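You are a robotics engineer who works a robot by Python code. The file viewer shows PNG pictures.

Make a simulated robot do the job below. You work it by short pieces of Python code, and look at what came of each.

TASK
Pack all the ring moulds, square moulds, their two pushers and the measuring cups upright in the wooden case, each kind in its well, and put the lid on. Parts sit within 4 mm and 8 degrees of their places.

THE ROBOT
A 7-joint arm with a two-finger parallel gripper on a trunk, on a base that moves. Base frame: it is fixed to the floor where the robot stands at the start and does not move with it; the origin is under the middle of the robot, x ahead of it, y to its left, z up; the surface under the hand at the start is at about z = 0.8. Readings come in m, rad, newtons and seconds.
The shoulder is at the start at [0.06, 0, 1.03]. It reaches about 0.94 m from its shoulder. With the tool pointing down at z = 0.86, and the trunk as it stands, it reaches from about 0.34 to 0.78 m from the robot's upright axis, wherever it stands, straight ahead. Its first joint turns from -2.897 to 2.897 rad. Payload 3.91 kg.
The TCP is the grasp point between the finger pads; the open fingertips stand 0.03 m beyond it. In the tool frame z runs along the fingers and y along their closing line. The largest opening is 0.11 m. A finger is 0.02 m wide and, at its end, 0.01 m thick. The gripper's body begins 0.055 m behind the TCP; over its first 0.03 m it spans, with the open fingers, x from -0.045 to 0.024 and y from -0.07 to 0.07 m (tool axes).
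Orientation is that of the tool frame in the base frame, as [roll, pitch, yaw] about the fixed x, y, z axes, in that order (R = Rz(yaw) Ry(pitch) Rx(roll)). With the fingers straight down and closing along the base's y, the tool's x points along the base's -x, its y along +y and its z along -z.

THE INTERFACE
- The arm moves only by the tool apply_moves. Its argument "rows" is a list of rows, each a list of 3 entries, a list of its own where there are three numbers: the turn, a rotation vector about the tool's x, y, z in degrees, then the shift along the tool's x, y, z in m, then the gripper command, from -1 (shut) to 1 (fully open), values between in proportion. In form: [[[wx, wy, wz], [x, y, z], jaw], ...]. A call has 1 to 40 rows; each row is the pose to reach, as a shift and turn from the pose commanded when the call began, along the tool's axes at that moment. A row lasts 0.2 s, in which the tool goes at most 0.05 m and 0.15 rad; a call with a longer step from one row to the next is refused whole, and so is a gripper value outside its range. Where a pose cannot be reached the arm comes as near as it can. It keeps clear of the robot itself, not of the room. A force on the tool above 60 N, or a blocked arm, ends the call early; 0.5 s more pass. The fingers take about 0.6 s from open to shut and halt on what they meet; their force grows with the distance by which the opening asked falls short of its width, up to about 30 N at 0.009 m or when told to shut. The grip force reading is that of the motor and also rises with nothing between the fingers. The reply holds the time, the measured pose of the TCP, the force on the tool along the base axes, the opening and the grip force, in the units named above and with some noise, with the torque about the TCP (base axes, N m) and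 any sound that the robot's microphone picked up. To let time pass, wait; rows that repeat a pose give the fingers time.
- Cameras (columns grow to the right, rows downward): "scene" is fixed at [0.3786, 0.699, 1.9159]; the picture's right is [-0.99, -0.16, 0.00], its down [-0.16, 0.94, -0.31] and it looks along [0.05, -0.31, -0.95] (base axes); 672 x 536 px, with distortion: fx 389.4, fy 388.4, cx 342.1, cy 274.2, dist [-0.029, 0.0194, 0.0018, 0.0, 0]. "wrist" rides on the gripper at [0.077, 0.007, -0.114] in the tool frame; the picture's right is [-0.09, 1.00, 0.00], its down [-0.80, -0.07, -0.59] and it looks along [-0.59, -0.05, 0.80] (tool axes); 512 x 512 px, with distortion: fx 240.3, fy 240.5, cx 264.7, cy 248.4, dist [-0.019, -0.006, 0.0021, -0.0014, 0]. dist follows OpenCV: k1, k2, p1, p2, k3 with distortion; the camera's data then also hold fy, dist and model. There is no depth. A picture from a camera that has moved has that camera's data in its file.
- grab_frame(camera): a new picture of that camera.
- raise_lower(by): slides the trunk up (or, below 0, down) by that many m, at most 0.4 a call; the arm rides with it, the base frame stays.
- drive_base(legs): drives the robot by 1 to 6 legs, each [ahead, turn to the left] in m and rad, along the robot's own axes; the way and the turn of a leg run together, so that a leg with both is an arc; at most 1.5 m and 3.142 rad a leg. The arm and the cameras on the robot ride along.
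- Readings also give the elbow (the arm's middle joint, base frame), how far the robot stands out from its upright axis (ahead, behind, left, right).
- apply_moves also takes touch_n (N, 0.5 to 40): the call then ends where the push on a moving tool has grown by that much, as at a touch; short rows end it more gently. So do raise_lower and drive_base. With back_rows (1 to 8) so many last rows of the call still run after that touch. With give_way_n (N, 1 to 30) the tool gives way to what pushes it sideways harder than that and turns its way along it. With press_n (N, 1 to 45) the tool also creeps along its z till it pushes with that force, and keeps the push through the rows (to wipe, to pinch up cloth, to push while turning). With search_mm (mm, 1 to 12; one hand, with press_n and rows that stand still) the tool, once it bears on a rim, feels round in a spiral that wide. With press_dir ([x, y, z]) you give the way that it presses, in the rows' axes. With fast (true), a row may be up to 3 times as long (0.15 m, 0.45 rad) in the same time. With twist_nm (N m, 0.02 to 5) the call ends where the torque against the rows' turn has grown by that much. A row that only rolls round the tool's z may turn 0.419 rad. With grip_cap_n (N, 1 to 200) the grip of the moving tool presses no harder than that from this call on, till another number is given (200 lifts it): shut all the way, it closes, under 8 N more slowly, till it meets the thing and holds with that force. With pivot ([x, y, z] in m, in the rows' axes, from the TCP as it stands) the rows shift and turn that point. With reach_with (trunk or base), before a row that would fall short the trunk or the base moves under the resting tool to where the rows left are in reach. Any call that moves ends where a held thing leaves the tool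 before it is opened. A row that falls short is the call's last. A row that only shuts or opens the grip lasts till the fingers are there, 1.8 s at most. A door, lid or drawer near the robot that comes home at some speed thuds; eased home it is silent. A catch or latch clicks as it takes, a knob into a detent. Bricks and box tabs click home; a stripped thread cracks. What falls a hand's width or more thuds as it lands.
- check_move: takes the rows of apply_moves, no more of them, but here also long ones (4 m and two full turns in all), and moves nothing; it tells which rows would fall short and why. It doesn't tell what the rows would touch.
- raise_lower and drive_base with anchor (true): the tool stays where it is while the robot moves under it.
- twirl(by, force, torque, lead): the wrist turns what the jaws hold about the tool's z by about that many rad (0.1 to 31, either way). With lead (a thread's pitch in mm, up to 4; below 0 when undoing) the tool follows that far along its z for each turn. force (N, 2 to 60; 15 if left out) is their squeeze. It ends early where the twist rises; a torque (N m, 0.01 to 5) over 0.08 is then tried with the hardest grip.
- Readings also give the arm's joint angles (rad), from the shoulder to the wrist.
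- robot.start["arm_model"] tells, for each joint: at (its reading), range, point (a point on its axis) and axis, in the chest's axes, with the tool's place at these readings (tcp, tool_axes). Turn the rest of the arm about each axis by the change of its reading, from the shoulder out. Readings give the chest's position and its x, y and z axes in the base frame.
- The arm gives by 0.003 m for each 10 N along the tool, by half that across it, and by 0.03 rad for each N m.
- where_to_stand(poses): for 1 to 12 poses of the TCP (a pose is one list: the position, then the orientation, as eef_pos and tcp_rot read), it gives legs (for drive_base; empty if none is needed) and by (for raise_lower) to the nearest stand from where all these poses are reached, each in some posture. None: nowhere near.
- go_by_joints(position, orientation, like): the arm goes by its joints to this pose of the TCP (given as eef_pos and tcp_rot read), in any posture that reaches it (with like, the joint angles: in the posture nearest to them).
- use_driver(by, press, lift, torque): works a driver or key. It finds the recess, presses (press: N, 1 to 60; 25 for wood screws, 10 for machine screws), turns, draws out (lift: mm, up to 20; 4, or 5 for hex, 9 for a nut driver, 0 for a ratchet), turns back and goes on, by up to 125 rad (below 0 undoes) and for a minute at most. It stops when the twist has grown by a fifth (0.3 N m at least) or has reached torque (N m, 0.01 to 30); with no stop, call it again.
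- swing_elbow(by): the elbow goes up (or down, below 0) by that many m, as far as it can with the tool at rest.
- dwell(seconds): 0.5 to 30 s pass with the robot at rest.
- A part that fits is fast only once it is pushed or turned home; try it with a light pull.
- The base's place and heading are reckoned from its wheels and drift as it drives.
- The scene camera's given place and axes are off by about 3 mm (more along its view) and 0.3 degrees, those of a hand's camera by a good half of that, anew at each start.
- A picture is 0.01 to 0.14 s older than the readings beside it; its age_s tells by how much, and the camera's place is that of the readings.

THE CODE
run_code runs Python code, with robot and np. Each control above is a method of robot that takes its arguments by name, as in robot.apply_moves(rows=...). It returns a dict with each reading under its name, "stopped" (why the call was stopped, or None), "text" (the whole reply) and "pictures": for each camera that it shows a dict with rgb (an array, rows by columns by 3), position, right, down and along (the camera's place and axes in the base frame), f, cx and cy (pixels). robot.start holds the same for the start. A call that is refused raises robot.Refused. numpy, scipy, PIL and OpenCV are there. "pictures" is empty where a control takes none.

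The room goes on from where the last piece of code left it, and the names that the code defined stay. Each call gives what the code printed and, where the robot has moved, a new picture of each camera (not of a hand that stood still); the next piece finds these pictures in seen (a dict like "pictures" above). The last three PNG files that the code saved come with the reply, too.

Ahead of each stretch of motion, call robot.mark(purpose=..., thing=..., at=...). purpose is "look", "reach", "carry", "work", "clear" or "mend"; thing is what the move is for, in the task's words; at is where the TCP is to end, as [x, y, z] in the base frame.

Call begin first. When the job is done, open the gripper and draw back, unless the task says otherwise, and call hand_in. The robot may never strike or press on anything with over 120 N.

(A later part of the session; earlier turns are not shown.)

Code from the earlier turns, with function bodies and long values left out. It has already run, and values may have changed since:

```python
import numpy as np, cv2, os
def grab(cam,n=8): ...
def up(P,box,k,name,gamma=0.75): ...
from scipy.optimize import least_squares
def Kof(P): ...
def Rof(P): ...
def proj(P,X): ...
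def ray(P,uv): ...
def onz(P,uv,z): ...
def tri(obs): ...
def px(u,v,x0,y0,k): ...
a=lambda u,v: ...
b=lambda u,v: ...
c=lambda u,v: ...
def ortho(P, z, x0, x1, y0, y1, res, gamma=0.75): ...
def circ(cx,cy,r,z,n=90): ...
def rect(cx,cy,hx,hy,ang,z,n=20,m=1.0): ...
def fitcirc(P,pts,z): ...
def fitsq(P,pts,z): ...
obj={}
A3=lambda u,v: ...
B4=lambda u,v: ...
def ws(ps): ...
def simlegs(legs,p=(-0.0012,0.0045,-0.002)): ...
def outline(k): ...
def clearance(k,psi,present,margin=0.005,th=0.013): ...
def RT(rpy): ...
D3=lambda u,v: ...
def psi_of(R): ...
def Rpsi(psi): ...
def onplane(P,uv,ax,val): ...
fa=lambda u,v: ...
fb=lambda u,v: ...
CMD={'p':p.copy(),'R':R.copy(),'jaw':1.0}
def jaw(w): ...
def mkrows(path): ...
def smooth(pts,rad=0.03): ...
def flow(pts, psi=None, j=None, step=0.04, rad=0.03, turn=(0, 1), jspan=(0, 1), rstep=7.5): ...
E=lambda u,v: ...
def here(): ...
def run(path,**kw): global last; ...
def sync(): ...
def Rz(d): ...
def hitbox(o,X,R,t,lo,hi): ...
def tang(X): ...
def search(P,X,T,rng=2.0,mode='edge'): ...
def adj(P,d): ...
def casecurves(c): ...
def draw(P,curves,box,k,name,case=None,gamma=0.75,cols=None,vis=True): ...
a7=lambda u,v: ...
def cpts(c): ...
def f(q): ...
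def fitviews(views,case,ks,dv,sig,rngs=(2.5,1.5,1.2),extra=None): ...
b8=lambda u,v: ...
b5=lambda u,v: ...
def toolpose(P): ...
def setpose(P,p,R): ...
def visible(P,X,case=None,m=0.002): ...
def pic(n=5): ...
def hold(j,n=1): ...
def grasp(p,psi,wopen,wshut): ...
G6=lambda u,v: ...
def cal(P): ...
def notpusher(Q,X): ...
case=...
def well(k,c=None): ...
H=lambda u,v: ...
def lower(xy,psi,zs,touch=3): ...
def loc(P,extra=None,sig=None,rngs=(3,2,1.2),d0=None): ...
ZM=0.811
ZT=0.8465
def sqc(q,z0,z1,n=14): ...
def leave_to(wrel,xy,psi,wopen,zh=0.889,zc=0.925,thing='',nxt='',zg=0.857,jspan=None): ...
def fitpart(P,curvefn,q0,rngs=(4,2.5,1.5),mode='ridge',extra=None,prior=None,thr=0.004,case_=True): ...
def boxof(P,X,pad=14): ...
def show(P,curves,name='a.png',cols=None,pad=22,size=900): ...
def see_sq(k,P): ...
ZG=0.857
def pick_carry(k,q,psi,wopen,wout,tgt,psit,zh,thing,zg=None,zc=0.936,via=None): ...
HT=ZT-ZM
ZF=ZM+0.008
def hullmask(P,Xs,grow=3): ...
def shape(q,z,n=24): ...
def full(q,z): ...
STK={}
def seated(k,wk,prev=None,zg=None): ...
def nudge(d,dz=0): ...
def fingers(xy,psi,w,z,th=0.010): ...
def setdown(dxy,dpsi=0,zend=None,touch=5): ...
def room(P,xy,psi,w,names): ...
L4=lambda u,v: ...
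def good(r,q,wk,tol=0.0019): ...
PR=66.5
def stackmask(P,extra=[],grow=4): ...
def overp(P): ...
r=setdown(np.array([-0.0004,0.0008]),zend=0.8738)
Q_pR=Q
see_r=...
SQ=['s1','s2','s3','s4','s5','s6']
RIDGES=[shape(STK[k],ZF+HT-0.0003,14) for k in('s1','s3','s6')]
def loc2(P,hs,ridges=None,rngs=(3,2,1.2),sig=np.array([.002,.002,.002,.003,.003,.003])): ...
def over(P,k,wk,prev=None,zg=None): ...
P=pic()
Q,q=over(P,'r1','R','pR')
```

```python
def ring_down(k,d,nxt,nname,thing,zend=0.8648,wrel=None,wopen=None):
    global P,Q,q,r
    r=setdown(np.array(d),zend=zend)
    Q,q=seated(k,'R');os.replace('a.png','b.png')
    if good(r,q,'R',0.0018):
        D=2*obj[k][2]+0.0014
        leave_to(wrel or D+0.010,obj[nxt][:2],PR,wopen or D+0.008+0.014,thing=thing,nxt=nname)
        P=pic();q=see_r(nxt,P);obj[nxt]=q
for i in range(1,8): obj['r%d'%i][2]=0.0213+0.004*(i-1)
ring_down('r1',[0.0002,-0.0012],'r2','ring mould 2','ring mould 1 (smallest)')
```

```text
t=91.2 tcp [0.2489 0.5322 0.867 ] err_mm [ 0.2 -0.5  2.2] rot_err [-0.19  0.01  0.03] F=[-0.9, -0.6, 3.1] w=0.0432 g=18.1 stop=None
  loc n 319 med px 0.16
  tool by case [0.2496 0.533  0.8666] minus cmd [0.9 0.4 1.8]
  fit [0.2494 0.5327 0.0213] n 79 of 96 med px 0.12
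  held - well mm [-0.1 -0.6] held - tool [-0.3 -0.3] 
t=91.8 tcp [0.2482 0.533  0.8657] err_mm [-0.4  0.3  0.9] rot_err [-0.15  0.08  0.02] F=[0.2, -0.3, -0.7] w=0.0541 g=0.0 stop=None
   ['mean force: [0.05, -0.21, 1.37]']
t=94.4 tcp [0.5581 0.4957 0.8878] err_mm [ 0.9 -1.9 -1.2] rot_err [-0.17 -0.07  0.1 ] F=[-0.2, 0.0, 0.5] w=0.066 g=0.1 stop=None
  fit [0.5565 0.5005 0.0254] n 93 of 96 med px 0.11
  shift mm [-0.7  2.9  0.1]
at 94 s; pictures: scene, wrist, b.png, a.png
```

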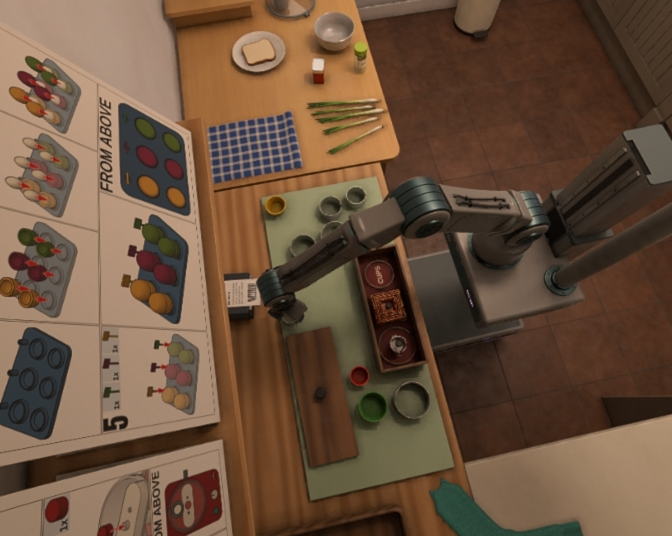

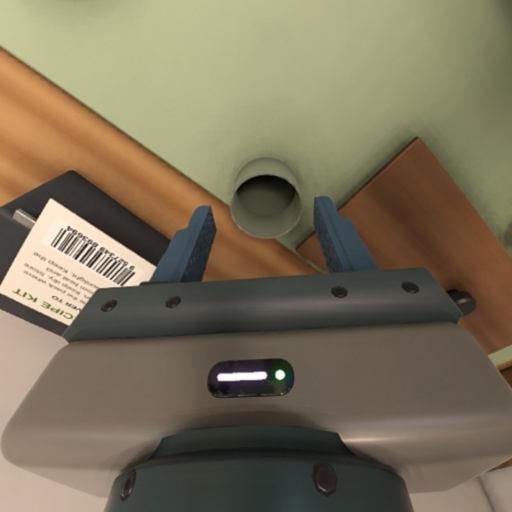

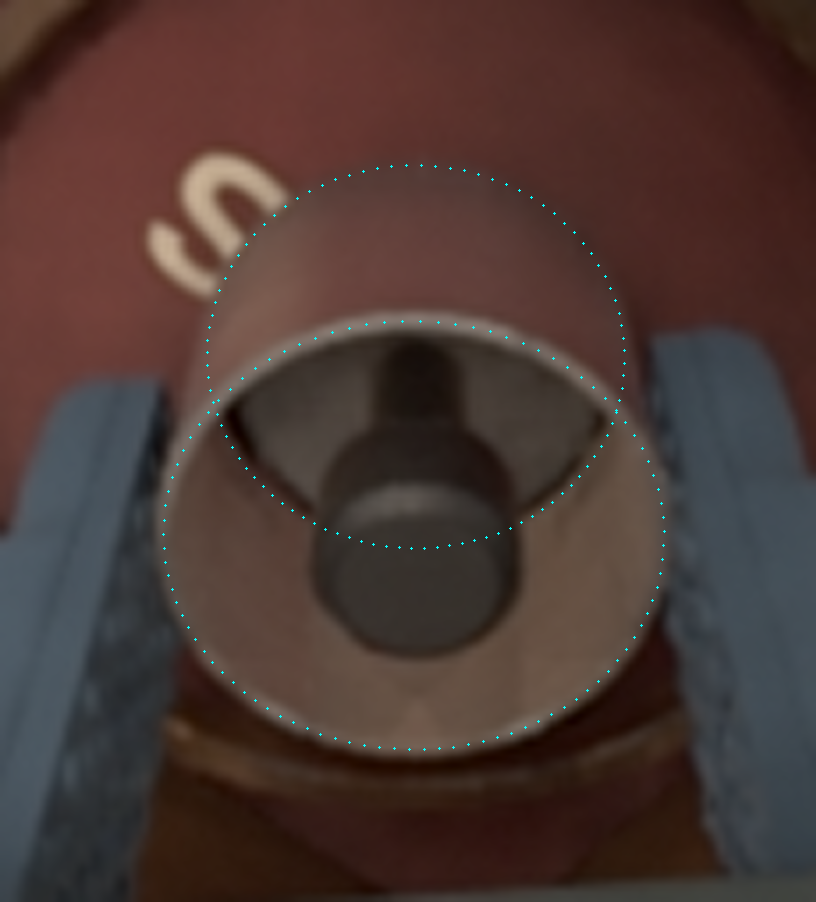

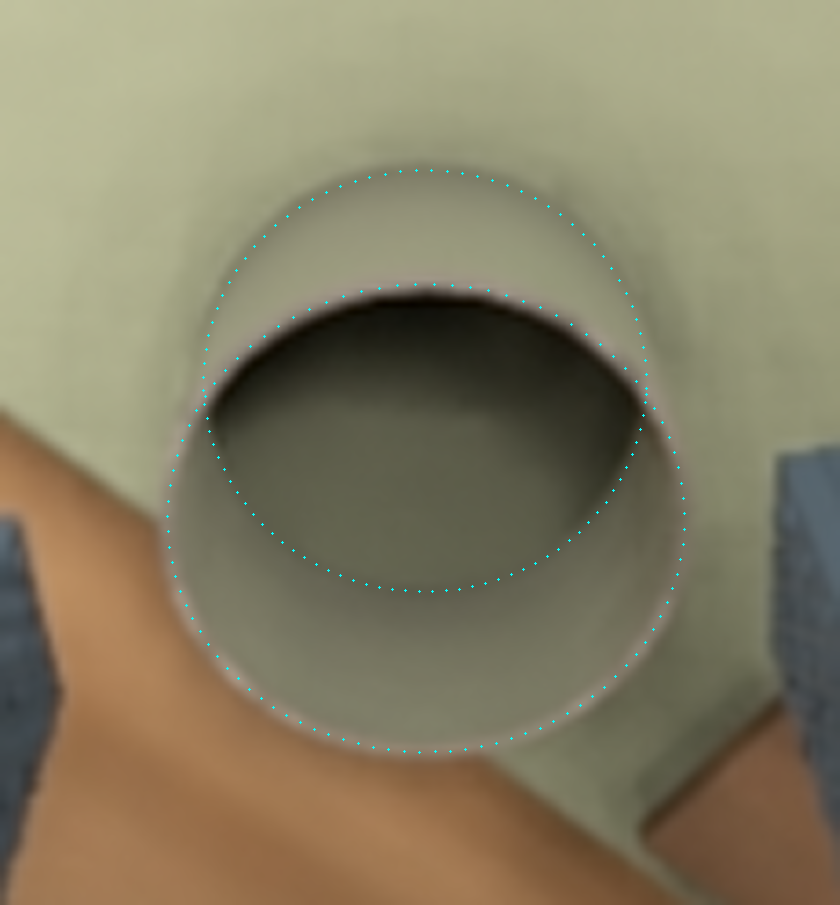

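```python
def ring_up(k,prev,thing,wopen=None,psi=None,off=(-.0008,0.0002)):
    global P,Q,q
    D=2*obj[k][2]+0.0014
    ok=pick_carry(k,obj[k],psi or PR,wopen or D+0.014,D,well('R')+off,PR,0.905,thing)
    P=pic()
    if ok: Q,q=over(P,k,'R',prev)
obj['r2'][2]=0.0253
ring_up('r2','r1','ring mould 2')
```

```text
t=95.7 tcp [0.557  0.4996 0.8576] err_mm [ 0.5 -0.9  0.6] rot_err [-0.21  0.08 -0.06] F=[-0.7, -0.9, 0.0] w=0.0504 g=16.1 stop=None
t=98.6 tcp [0.2477 0.5327 0.9047] err_mm [-1.  -0.8 -0.3] rot_err [-0.16  0.02 -0.07] F=[0.5, 0.1, -1.2] w=0.0504 g=16.3 stop=None
  loc n 353 med px 0.16
  tool by case [0.2483 0.5339 0.9047] minus cmd [-0.3  0.4 -0.3]
  fit [0.248  0.5332 0.0254] n 76 of 96 med px 0.12
  held - well mm [-1.4 -0.1] held - tool [-0.3 -0.7] ('prev - well', array([-0.1, -0.6]))
at 99 s; pictures: scene, wrist, a.png
```

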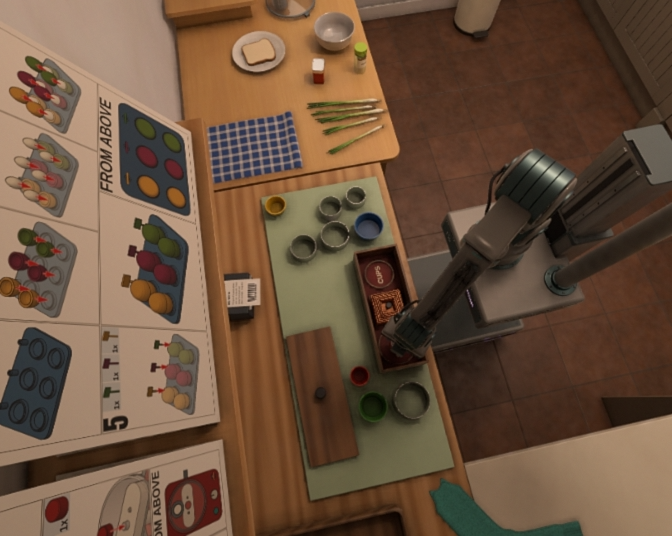

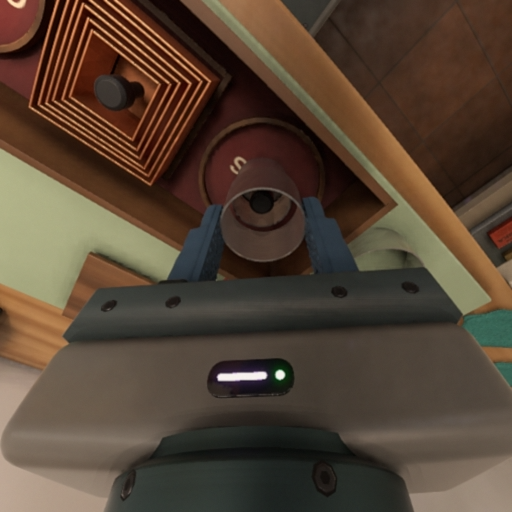

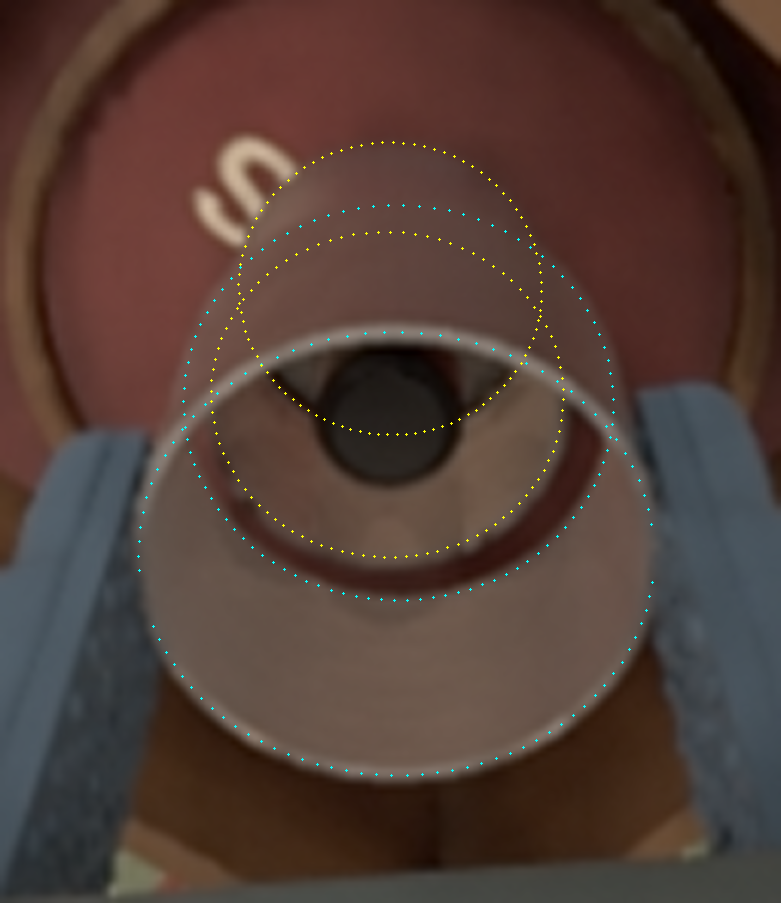

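```python
obj['r3'][:2]+=[-0.0005,-0.0015]
ring_down('r2',[0.0008,-0.0001],'r3','ring mould 3','ring mould 2')
```

```text
t=101.4 tcp [0.2508 0.5317 0.8644] err_mm [ 1.3 -1.7 -0.4] rot_err [-0.19  0.06 -0.01] F=[0.2, 0.5, -0.9] w=0.0504 g=16.3 stop=stopped in row 10: the force on the tool changed by as much as was asked; the commanded pose now lies on the row's line, as far along as the tool got
   ["stopped in row 10: the force on the tool changed by as much as was asked; the commanded pose now lies on the row's line, as far along as the tool got"]
  loc n 301 med px 0.17
  tool by case [0.2514 0.5331 0.8655] minus cmd [ 1.9 -0.2  1.1]
  fit [0.251  0.5324 0.0254] n 76 of 96 med px 0.12
  held - well mm [ 1.6 -0.9] held - tool [-0.3 -0.7]
at 101 s; pictures: scene, wrist, b.png
```

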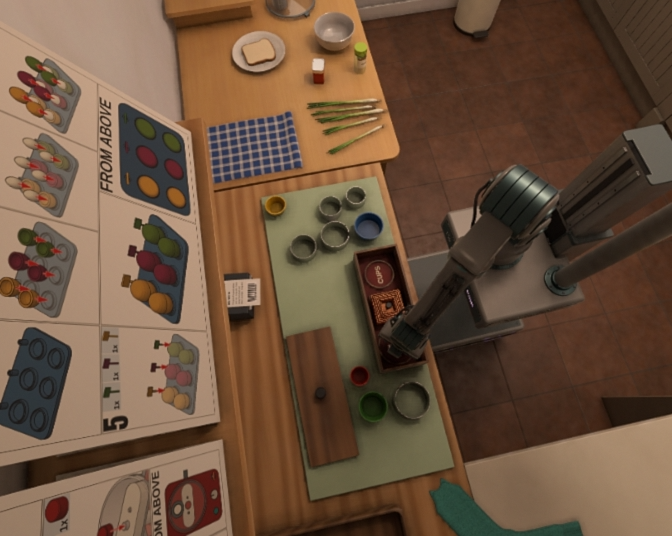

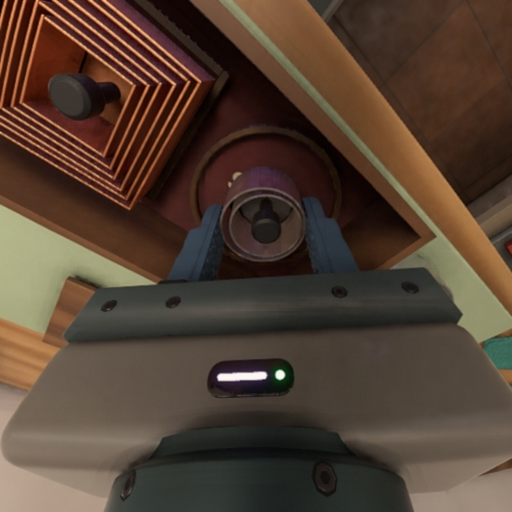

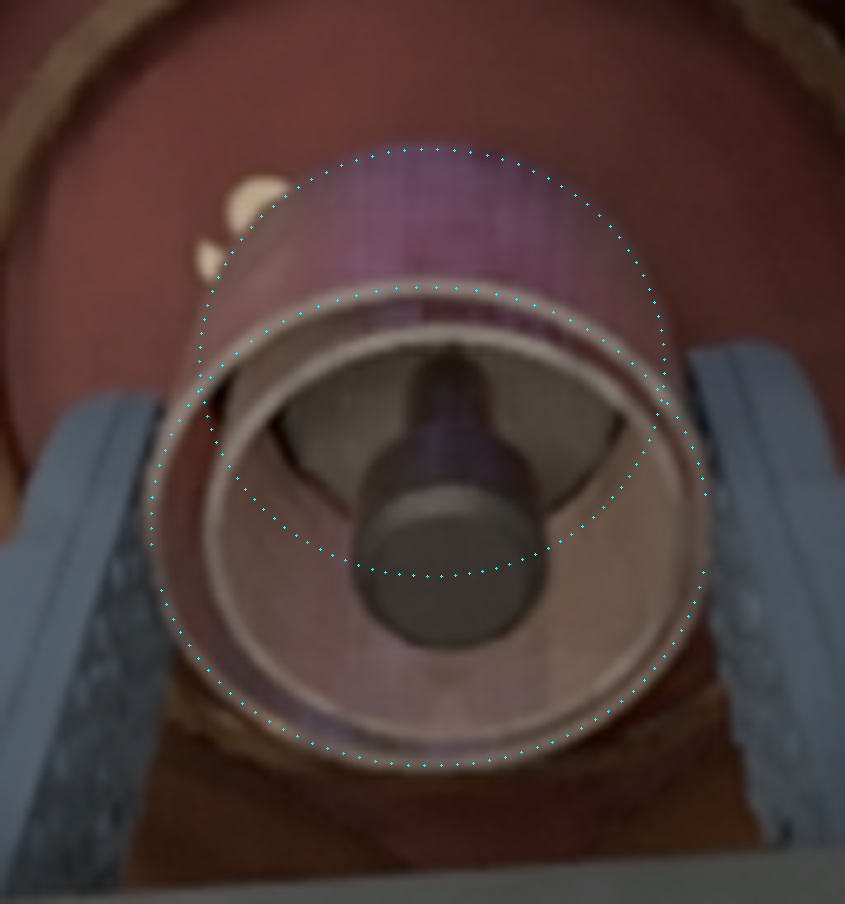

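```python
CMD['p'][2]=0.8648
leave_to(0.062,obj['r3'][:2],PR,0.074,thing='ring mould 2',nxt='ring mould 3')
P=pic();q=see_r('r3',P);obj['r3']=q;P_r3=P
```

```text
t=102.2 tcp [0.2508 0.5319 0.8643] err_mm [ 1.3 -1.5 -0.5] rot_err [-0.19  0.06 -0.01] F=[0.9, -0.3, -0.1] w=0.0615 g=0.0 stop=None
   ['mean force: [0.08, -0.03, -0.39]']
t=105.7 tcp [0.435  0.0935 0.8912] err_mm [ 1.1 -3.6  2.2] rot_err [-0.08 -0.01  0.27] F=[-0.2, 1.2, 0.0] w=0.0737 g=0.1 stop=None
  fit [0.433  0.0982 0.0287] n 84 of 96 med px 0.12
  shift mm [-1.   1.1 -0.6]
at 106 s; pictures: scene, wrist, a.png
```

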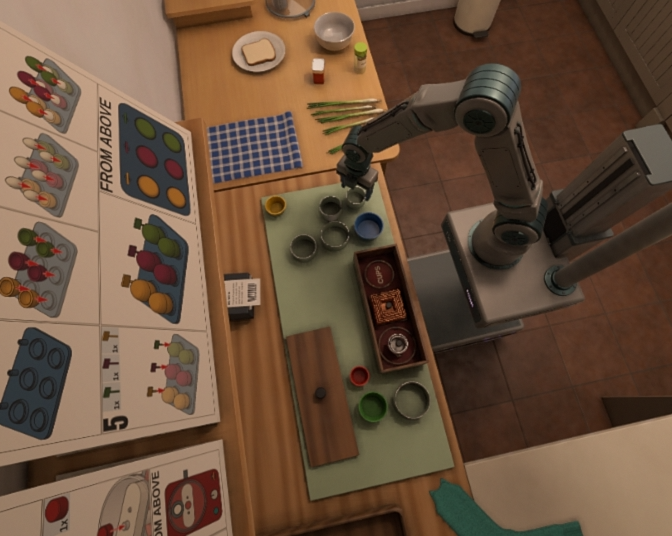

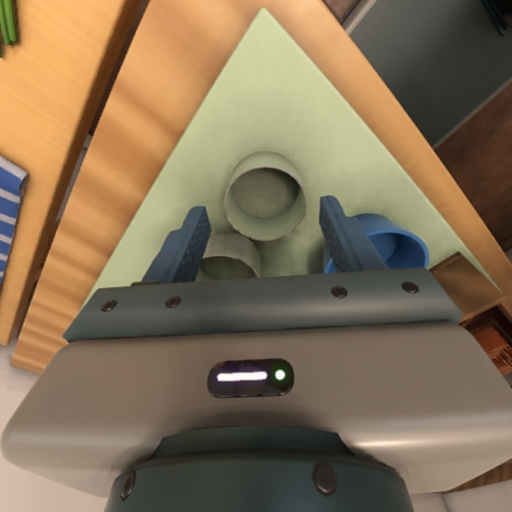

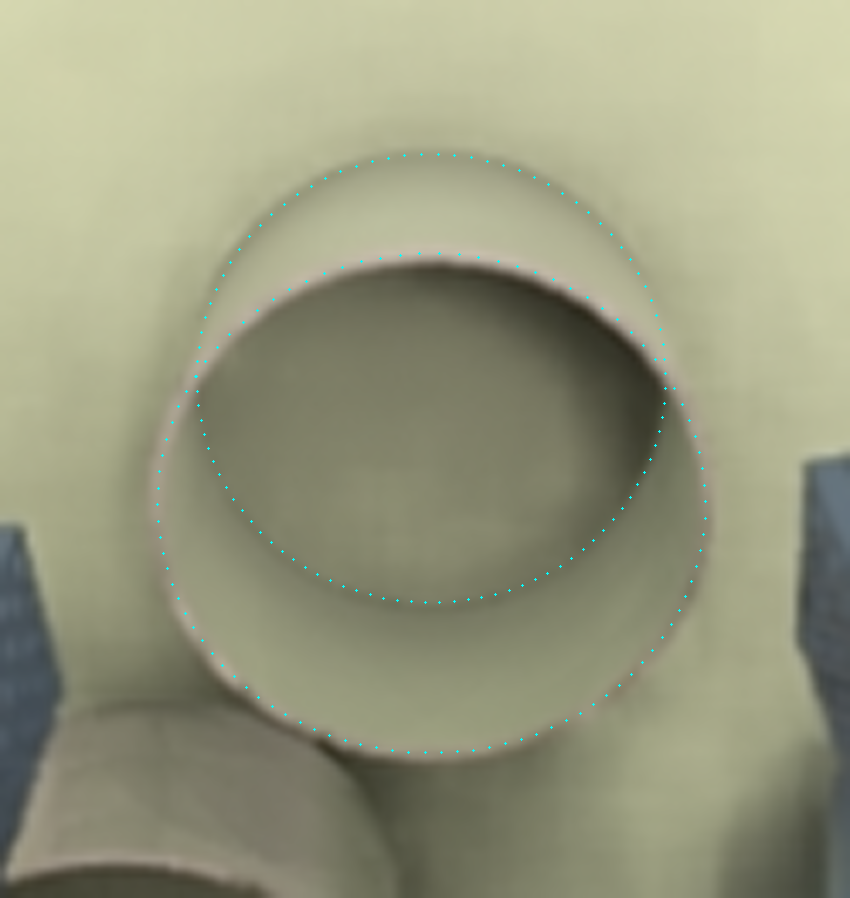

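```python
RAD={'r%d'%i:0.0213+0.004*(i-1) for i in range(1,8)};DZ={}
def see_r(k,P):
    o=obj[k];R_=RAD[k]
    z=fitpart(P,lambda q:[circ(q[0],q[1],R_,q[2],96)],np.array([o[0],o[1],ZT]),rngs=(6,4,2.5,1.5),prior=[.004,.004,.002])
    q=np.array([z[0],z[1],R_]);DZ[k]=z[2]-ZT
    show(P,[shape(q,z[2]),shape(q,z[2]-HT)]);print('  shift mm',((q-o)*1000).round(1),'dz mm %.1f'%(DZ[k]*1000));return q
def ring_up(k,prev,thing,wopen=None,psi=None,off=(-.0008,0.0002)):
    global P,Q,q
    D=2*RAD[k]+0.0014
    ok=pick_carry(k,obj[k],psi or PR,wopen or D+0.014,D-0.0005,well('R')+off,PR,0.905,thing,zg=ZG+float(np.clip(DZ[k]*0.7,-.002,.002)))
    P=pic()
    if ok: Q,q=over(P,k,'R',prev)
obj['r3']=see_r('r3',P)
ring_up('r3','r2','ring mould 3',off=(0.0002,0))
```

```text
fit [0.4337 0.0996 0.8435] n 84 of 96 med px 0.14
  shift mm [0.7 1.3 0.6] dz mm -3.0
t=106.9 tcp [0.4351 0.1004 0.8563] err_mm [1.4 0.8 1.3] rot_err [-0.08  0.02 -0.13] F=[-0.1, -0.3, 0.7] w=0.0591 g=19.5 stop=None
t=110.6 tcp [0.2502 0.5338 0.906 ] err_mm [0.5 0.6 1. ] rot_err [-0.12  0.09 -0.04] F=[-0.2, -0.5, -0.3] w=0.0591 g=20.0 stop=None
  loc n 370 med px 0.17
  tool by case [0.2513 0.5346 0.907 ] minus cmd [1.6 1.3 2. ]
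  fit [0.2504 0.5328 0.0294] n 81 of 96 med px 0.11
  held - well mm [ 0.9 -0.5] held - tool [-0.9 -1.8] ('prev - well', array([ 1.6, -0.9]))
at 111 s; pictures: scene, wrist, a.png
```

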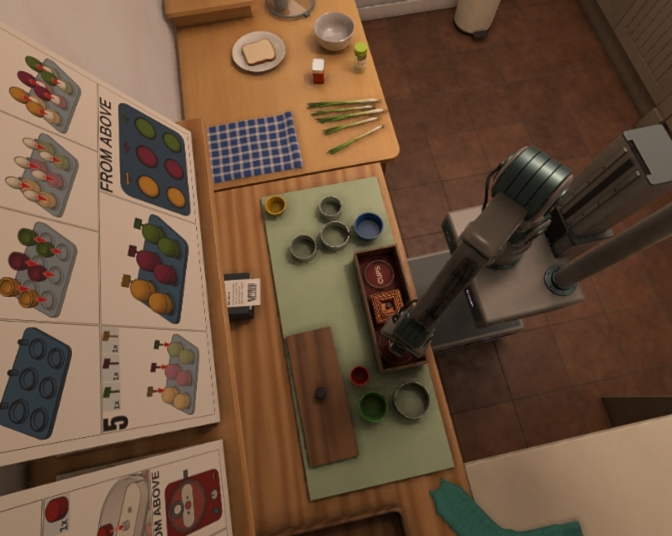

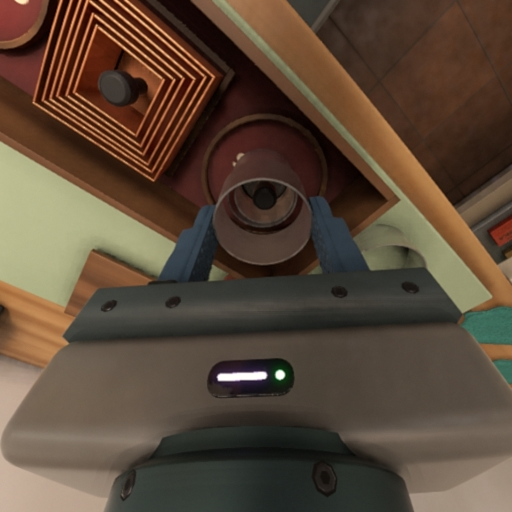

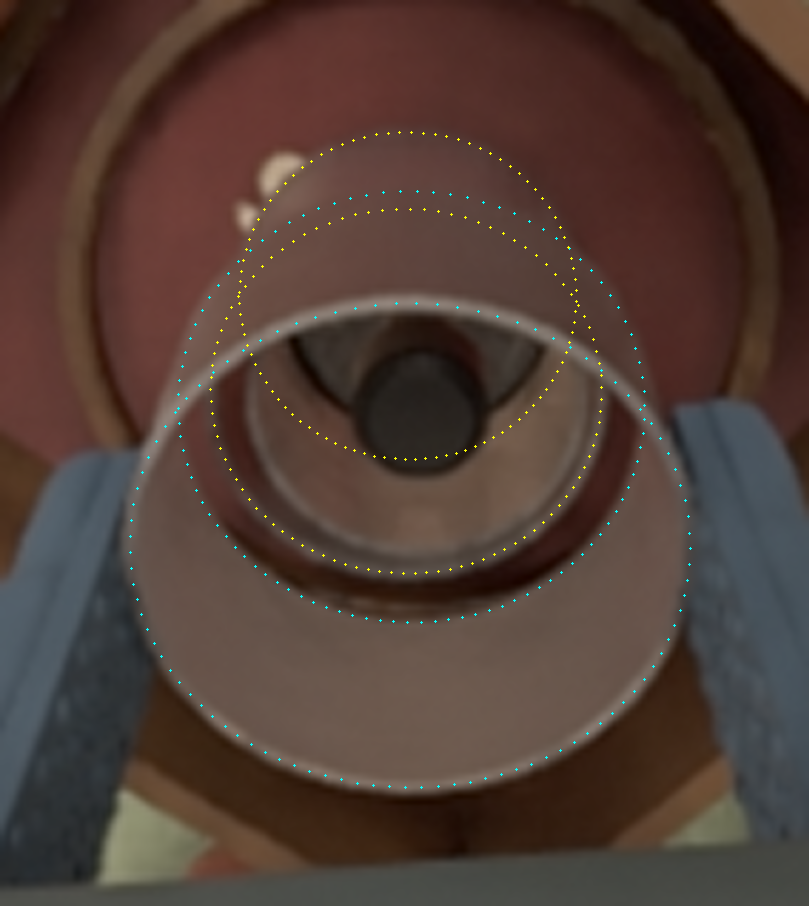

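```python
def ring_down(k,d,nxt,nname,thing,zend=0.8648,wrel=None,wopen=None,psi=None):
    global P,Q,q,r
    r=setdown(np.array(d),zend=zend)
    if r['stopped'] and CMD['p'][2]<zend+0.002: CMD['p'][2]=zend+0.0002;down=True
    else: down=not r['stopped']
    Q,q=seated(k,'R');os.replace('a.png','b.png')
    if down and np.linalg.norm(q[:2]-well('R'))<0.002 and abs(r['ft_force'][2])<5:
        D=2*RAD[k]+0.0014
        leave_to(wrel or D+0.009,obj[nxt][:2],psi or PR,wopen or D+0.008+0.014,thing=thing,nxt=nname)
        P=pic();q=see_r(nxt,P);obj[nxt]=q
obj['r4'][:2]+=[0.001,0]
ring_down('r3',[-0.0001,0.0005],'r4','ring mould 4','ring mould 3',zend=0.8645)
```

```text
t=112.9 tcp [0.2489 0.5336 0.8656] err_mm [-0.7 -0.2  1.1] rot_err [-0.02  0.1  -0.07] F=[-1.0, 1.3, 2.6] w=0.0591 g=20.1 stop=None
  loc n 288 med px 0.08
  tool by case [0.2505 0.5341 0.8659] minus cmd [0.9 0.3 1.4]
  fit [0.2497 0.5323 0.0294] n 81 of 96 med px 0.01
  held - well mm [ 0.2 -1. ] held - tool [-0.8 -1.8] 
t=113.9 tcp [0.249  0.5334 0.8655] err_mm [-0.5 -0.4  1. ] rot_err [-0.03  0.08 -0.06] F=[-0.6, 0.7, 0.3] w=0.0694 g=0.0 stop=None
   ['mean force: [0.03, -0.06, 0.24]']
t=117.6 tcp [0.5085 0.1483 0.8879] err_mm [ 3.4  0.4 -1.1] rot_err [-0.04  0.04  0.11] F=[-0.5, 0.3, 0.1] w=0.0812 g=0.1 stop=None
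  fit [0.5031 0.1484 0.8463] n 91 of 96 med px 0.25
  shift mm [-2.   0.5  0. ] dz mm -0.2
at 118 s; pictures: scene, wrist, b.png, a.png
```

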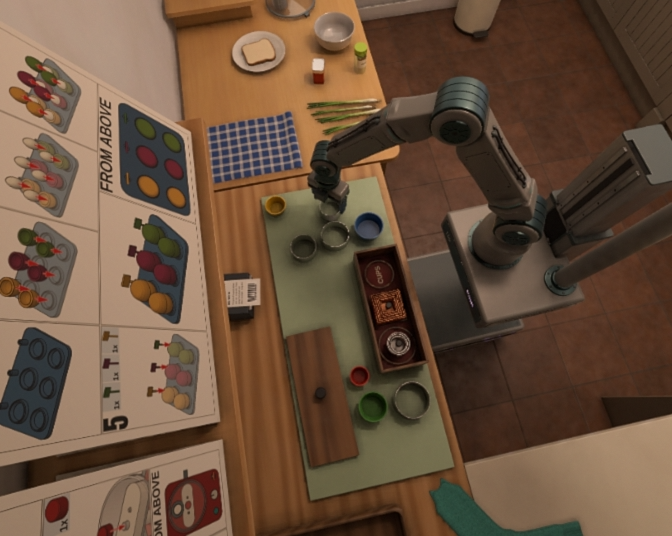

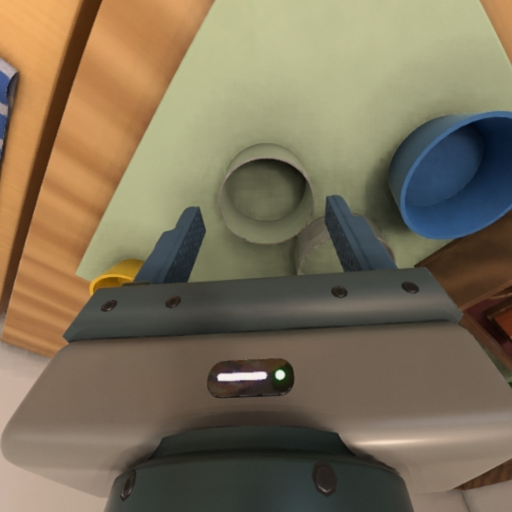

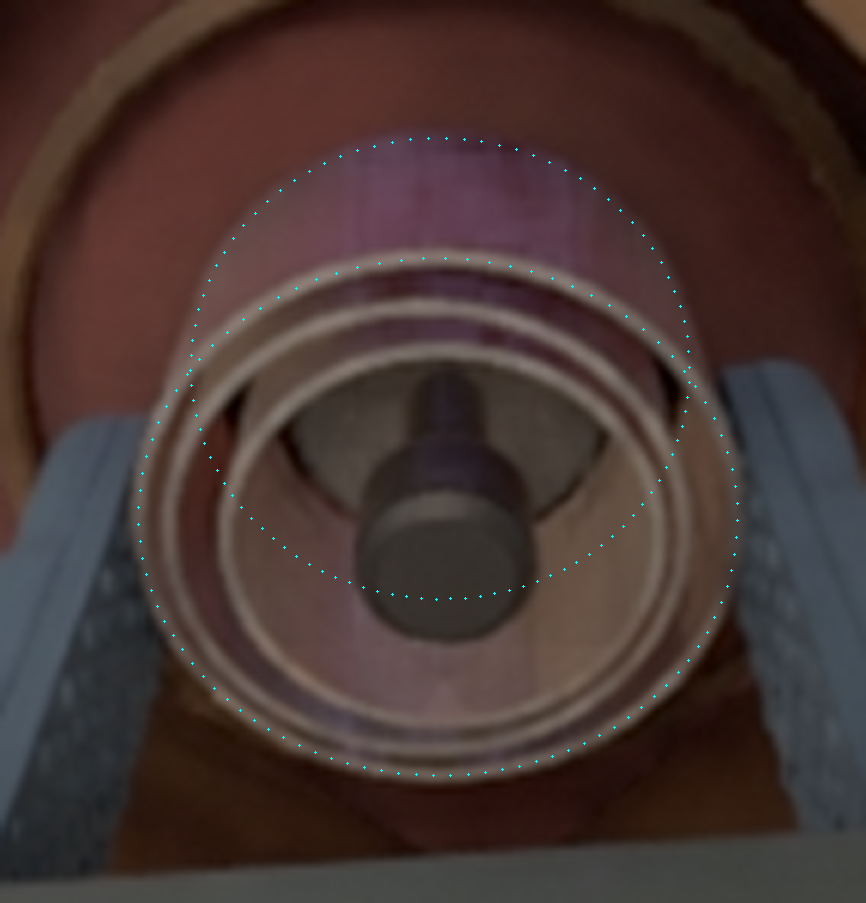

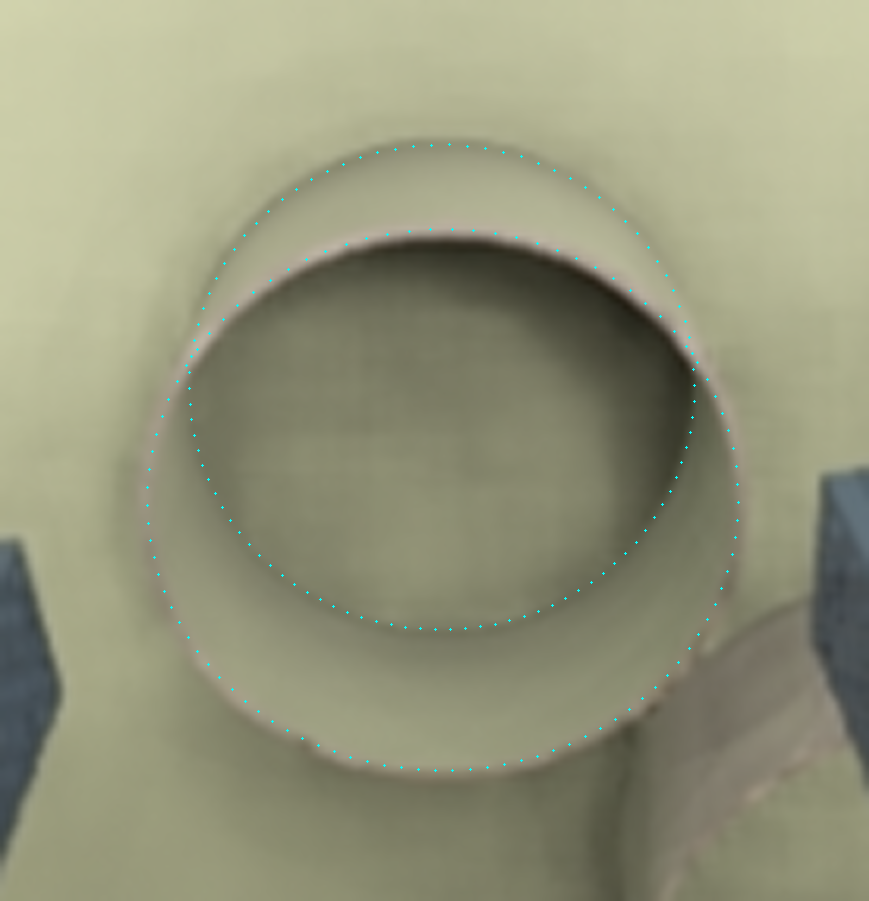

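```python
room(P,obj['r4'][:2],PR,0.082,['r6','blue'])
ring_up('r4','r3','ring mould 4',off=(-0.0005,0))
```

```text
room r6 19.9
  room blue 33.1
t=119.5 tcp [0.5049 0.1485 0.8573] err_mm [1.8 0.1 0.4] rot_err [0.06 0.12 0.13] F=[0.0, 0.0, -0.1] w=0.0673 g=17.8 stop=None
t=123.0 tcp [0.2466 0.5337 0.9056] err_mm [-2.4  0.4  0.6] rot_err [-0.03  0.21  0.15] F=[-0.1, -0.5, -0.1] w=0.0673 g=17.7 stop=None
  loc n 346 med px 0.17
  tool by case [0.2472 0.5337 0.9061] minus cmd [-1.8  0.5  1.1]
  fit [0.2476 0.5348 0.0336] n 81 of 96 med px 0.12
  held - well mm [-1.9  1.5] held - tool [0.4 1. ] ('prev - well', array([ 0.2, -1. ]))
at 123 s; pictures: scene, wrist, a.png
```

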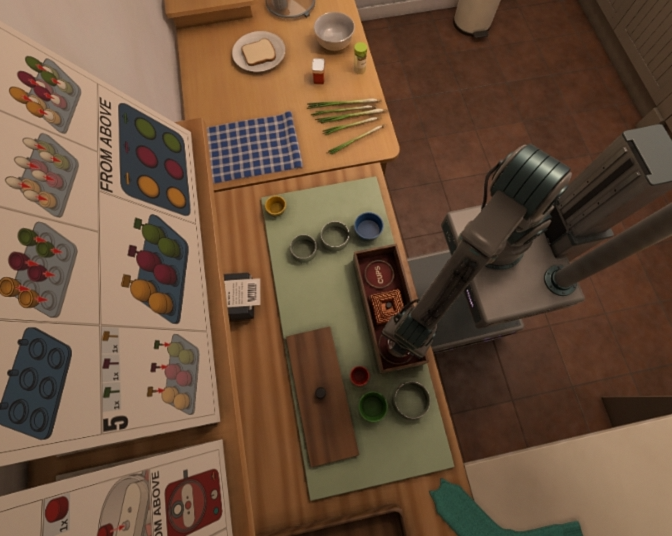

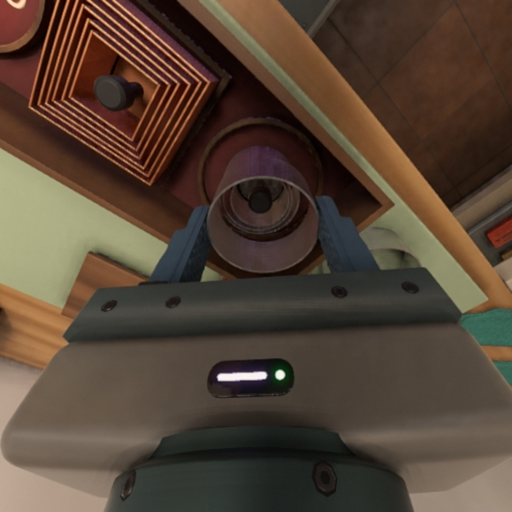

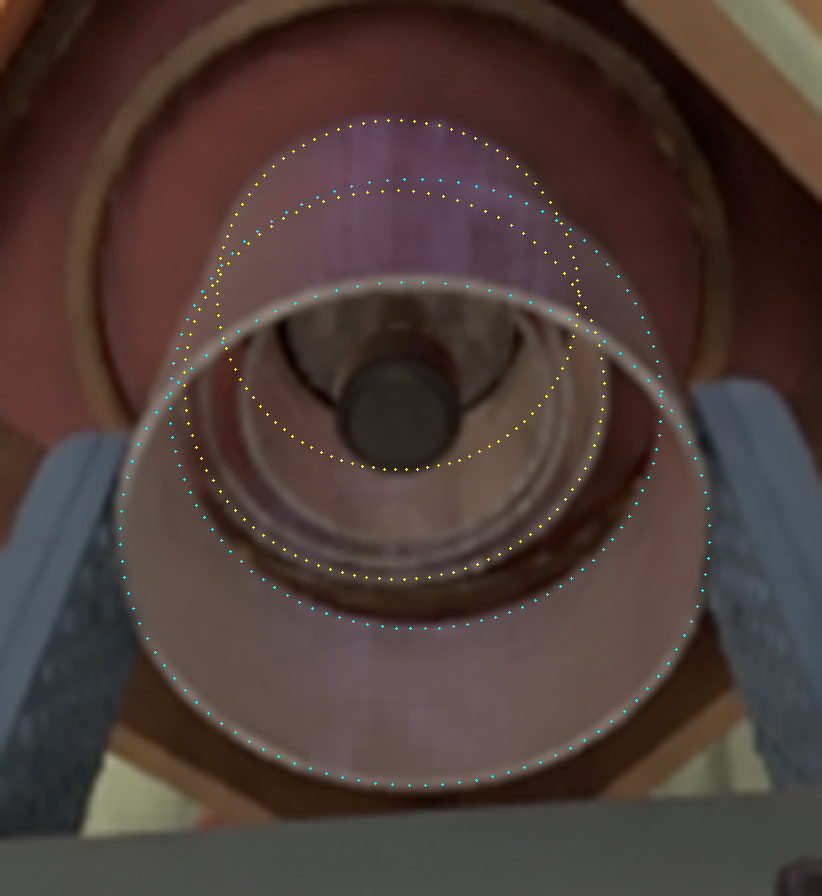

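```python
nudge([0.0006,-0.0019],-0.002)
P=pic(4);Q,q=over(P,'r4','R','r3')
```

```text
t=123.4 tcp [0.2482 0.5319 0.9028] err_mm [-1.4  0.5 -0.2] rot_err [-0.01  0.23  0.07] F=[1.1, -0.4, -0.7] w=0.0673 g=18.1 stop=None
  loc n 348 med px 0.09
  tool by case [0.2487 0.532  0.9045] minus cmd [-0.9  0.6  1.5]
  fit [0.2491 0.533  0.0336] n 81 of 96 med px 0.11
  held - well mm [-0.4 -0.3] held - tool [0.4 1. ] ('prev - well', array([ 0.2, -1. ]))
at 123 s; pictures: scene, wrist, a.png
```

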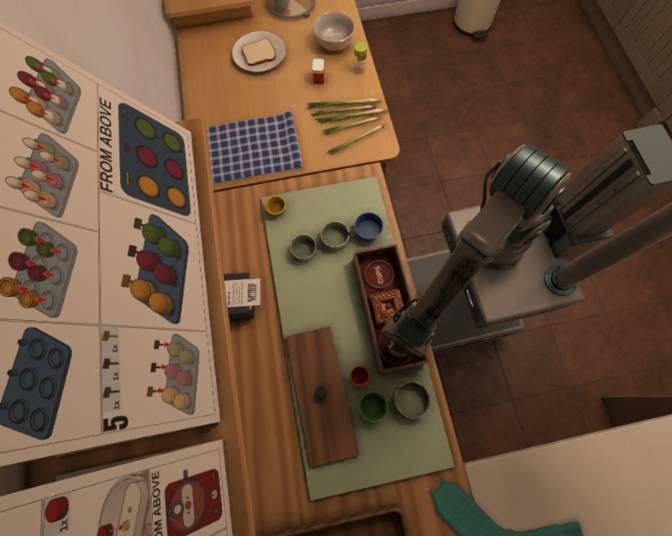

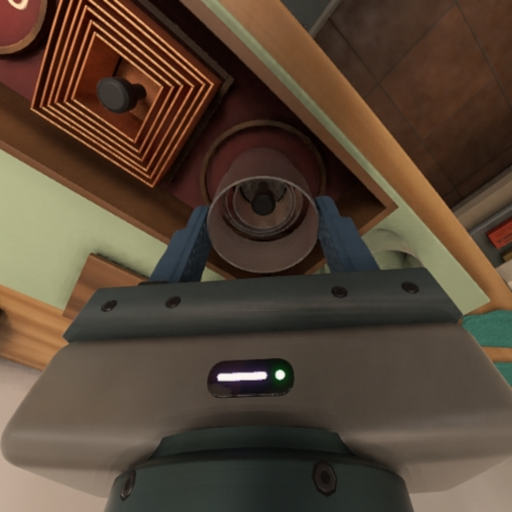

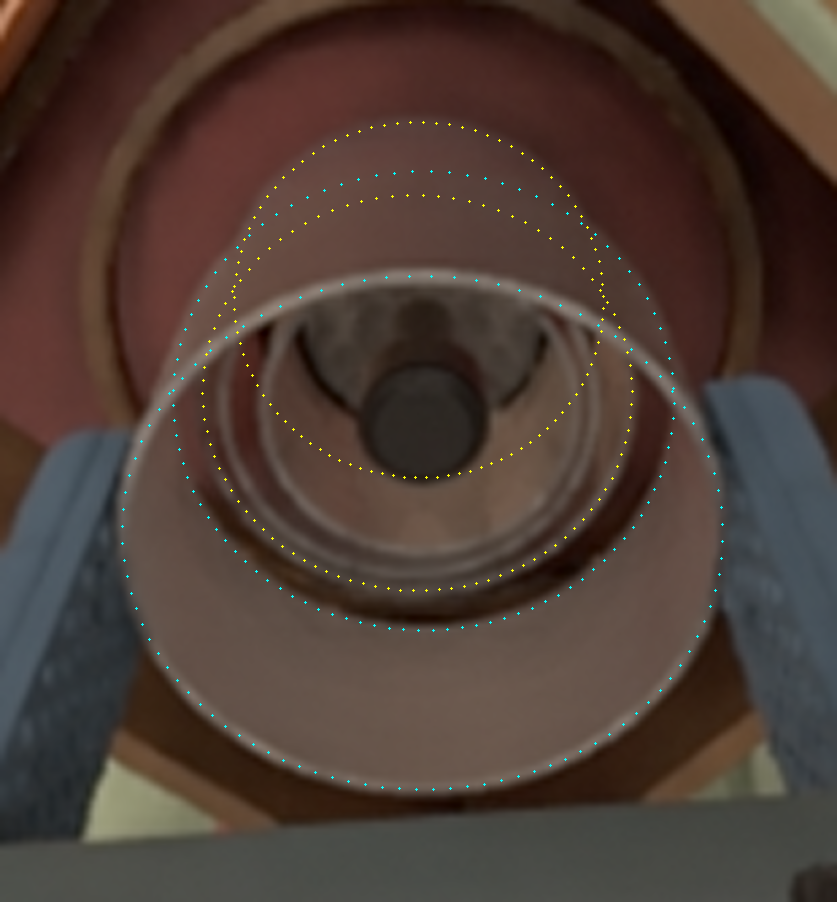

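```python
BIAS=np.array([0.0009,0.0003])
def setdown2(d0,d1,zend,touch=5):
    p=CMD['p'].copy();psi=psi_of(CMD['R']);z1=p[2]-0.0015
    zs=[z1]+list(np.linspace(z1,zend+0.002,max(2,int(np.ceil((z1-zend-0.002)/0.0049))+1))[1:])+[zend]
    path=[]
    for i,z in enumerate(zs):
        f=np.clip((i-1)/5,0,1);path.append((np.array([*(p[:2]+(1-f)*d0+f*d1),z]),psi,CMD['jaw']))
    r=run(path,touch_n=touch)
    if r['stopped']:
        z=CMD['p'][2];CMD['p'][:2]=[np.interp(-z,[-x[0][2] for x in path],[x[0][k] for x in path]) for k in(0,1)]
    return r
def aims(Q,q,prev,wk):
    tp=toolpose(Q)[0][:2];w=well(wk);pv=STK[prev][:2] if prev else w
    ht=q[:2]-tp;e=tp-CMD['p'][:2]
    d0=(w+0.8*(pv-w))-ht-(BIAS+0.65*(e-BIAS))-CMD['p'][:2]
    d1=(w+0.3*(pv-w))-ht-BIAS-CMD['p'][:2]
    print('  aims mm',(d0*1000).round(1),(d1*1000).round(1));return d0,d1
def ring_down(k,prev,nxt,nname,thing,zend=0.8648,wrel=None,wopen=None,psi=None):
    global P,Q,q,r
    r=setdown2(*aims(Q,q,prev,'R'),zend)
    if r['stopped'] and CMD['p'][2]<zend+0.002: CMD['p'][2]=zend+0.0002;down=True
    else: down=not r['stopped']
    Q,q=seated(k,'R');os.replace('a.png','b.png')
    if nxt and down and np.linalg.norm(q[:2]-well('R'))<0.002 and abs(r['ft_force'][2])<5:
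        D=2*RAD[k]+0.0014
        leave_to(wrel or D+0.009,obj[nxt][:2],psi or PR,wopen or D+0.008+0.014,thing=thing,nxt=nname)
        P=pic();q=see_r(nxt,P);obj[nxt]=q
ring_down('r4','r3','r5','ring mould 5','ring mould 4',zend=0.8645)
```

```text
aims mm [-0.1 -0.3] [-1.3  0.3]
t=125.9 tcp [0.2474 0.5305 0.8646] err_mm [-0.8 -1.2  0.1] rot_err [-0.07  0.22  0.21] F=[-0.1, 0.0, -0.2] w=0.0673 g=17.8 stop=None
  loc n 282 med px 0.08
  tool by case [0.249  0.5311 0.8652] minus cmd [ 0.8 -0.6  0.7]
  fit [0.2494 0.5321 0.0336] n 82 of 96 med px 0.12
  held - well mm [-0.  -1.2] held - tool [0.4 1. ] 
t=126.5 tcp [0.2475 0.5306 0.8647] err_mm [-0.7 -1.1  0.2] rot_err [-0.06  0.22  0.22] F=[0.5, 0.3, -0.2] w=0.0773 g=0.0 stop=None
   ['mean force: [0.11, -0.28, -0.65]']
t=129.5 tcp [0.5597 0.2936 0.8907] err_mm [-0.1  0.1  1.7] rot_err [ 0.25  0.02 -0.22] F=[-0.1, -0.3, -0.3] w=0.0892 g=0.1 stop=None
  fit [0.5613 0.2935 0.8441] n 86 of 96 med px 0.22
  shift mm [ 1.4 -0.1  0. ] dz mm -2.4
at 130 s; pictures: scene, wrist, b.png, a.png
```

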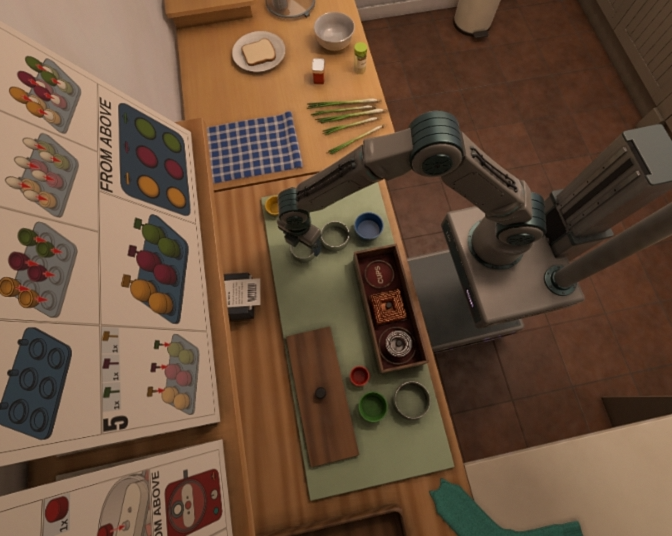

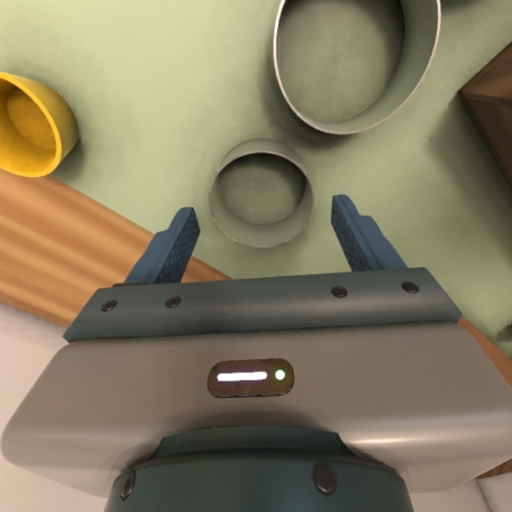

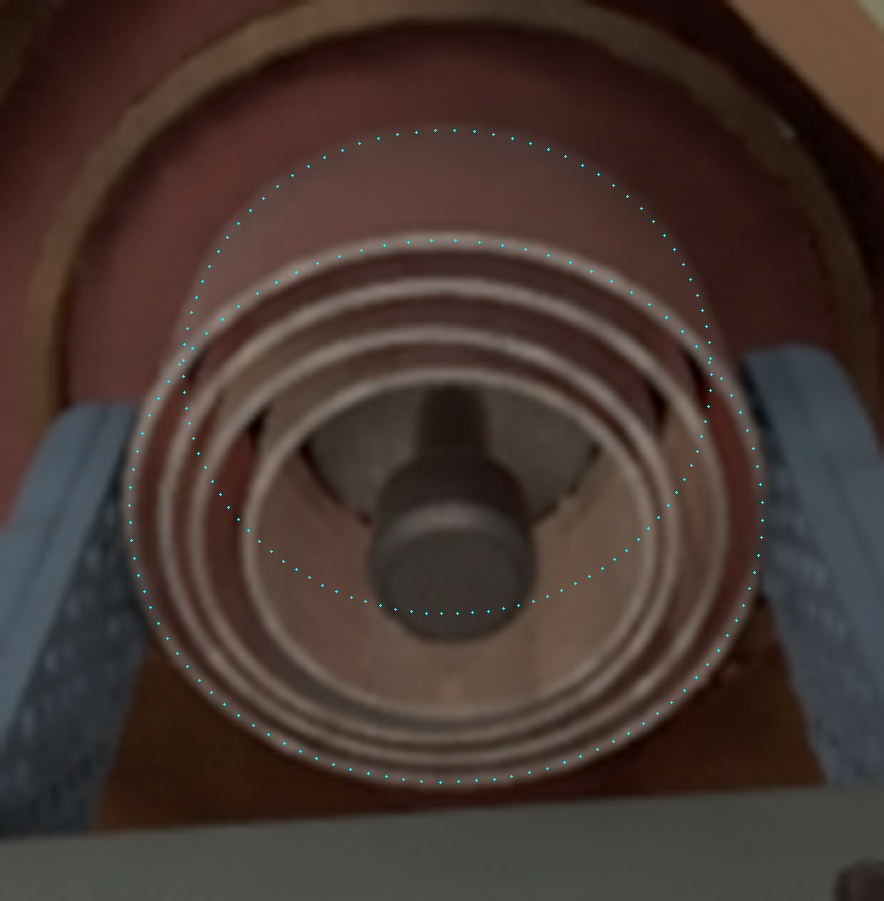

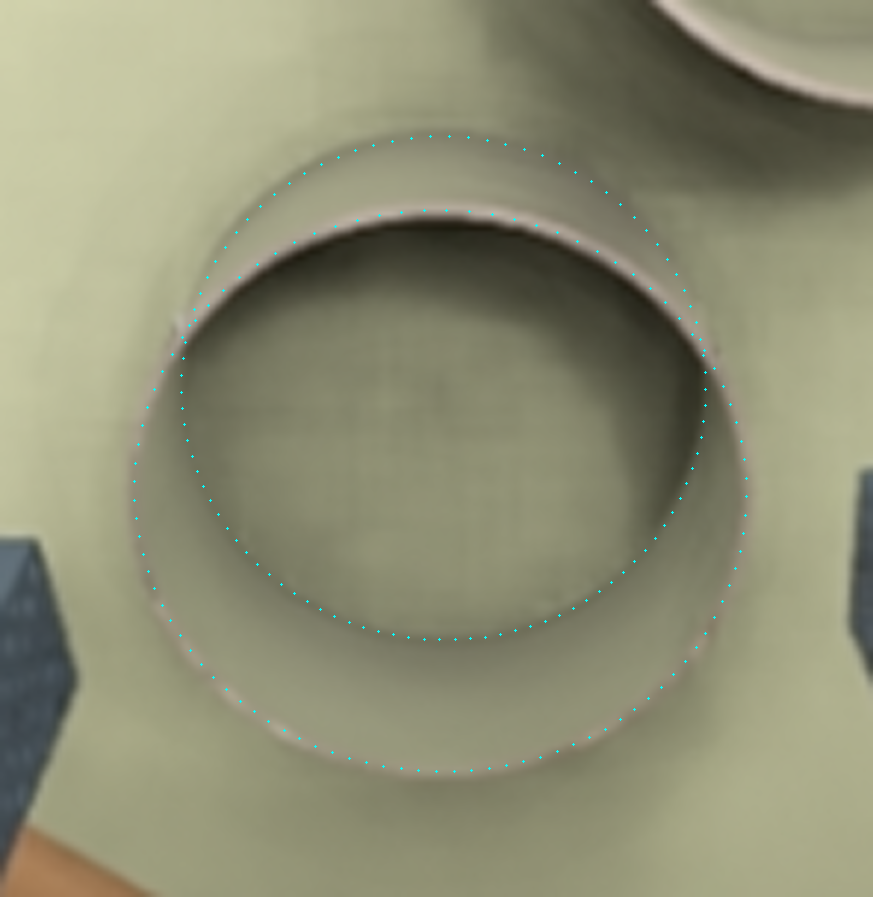

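```python
P_r5=P;DZ['r5']*=0.5
ring_up('r5','r4','ring mould 5',off=(-0.0007,-0.0009))
```

```text
t=131.5 tcp [0.5615 0.2956 0.8587] err_mm [0.2 2.1 2.5] rot_err [ 0.21 -0.04 -0.34] F=[0.5, -0.9, 0.5] w=0.0753 g=18.1 stop=None
t=134.8 tcp [0.2476 0.5322 0.9058] err_mm [-1.2 -0.2  0.8] rot_err [ 0.15  0.02 -0.28] F=[0.0, -0.6, -0.8] w=0.0753 g=17.6 stop=None
  loc n 353 med px 0.08
  tool by case [0.2489 0.5326 0.9065] minus cmd [0.1 0.3 1.5]
  fit [0.2483 0.5316 0.0371] n 80 of 96 med px 0.12
  held - well mm [-1.2 -1.7] held - tool [-0.6 -1.1] ('prev - well', array([-0. , -1.2]))
at 135 s; pictures: scene, wrist, a.png
```

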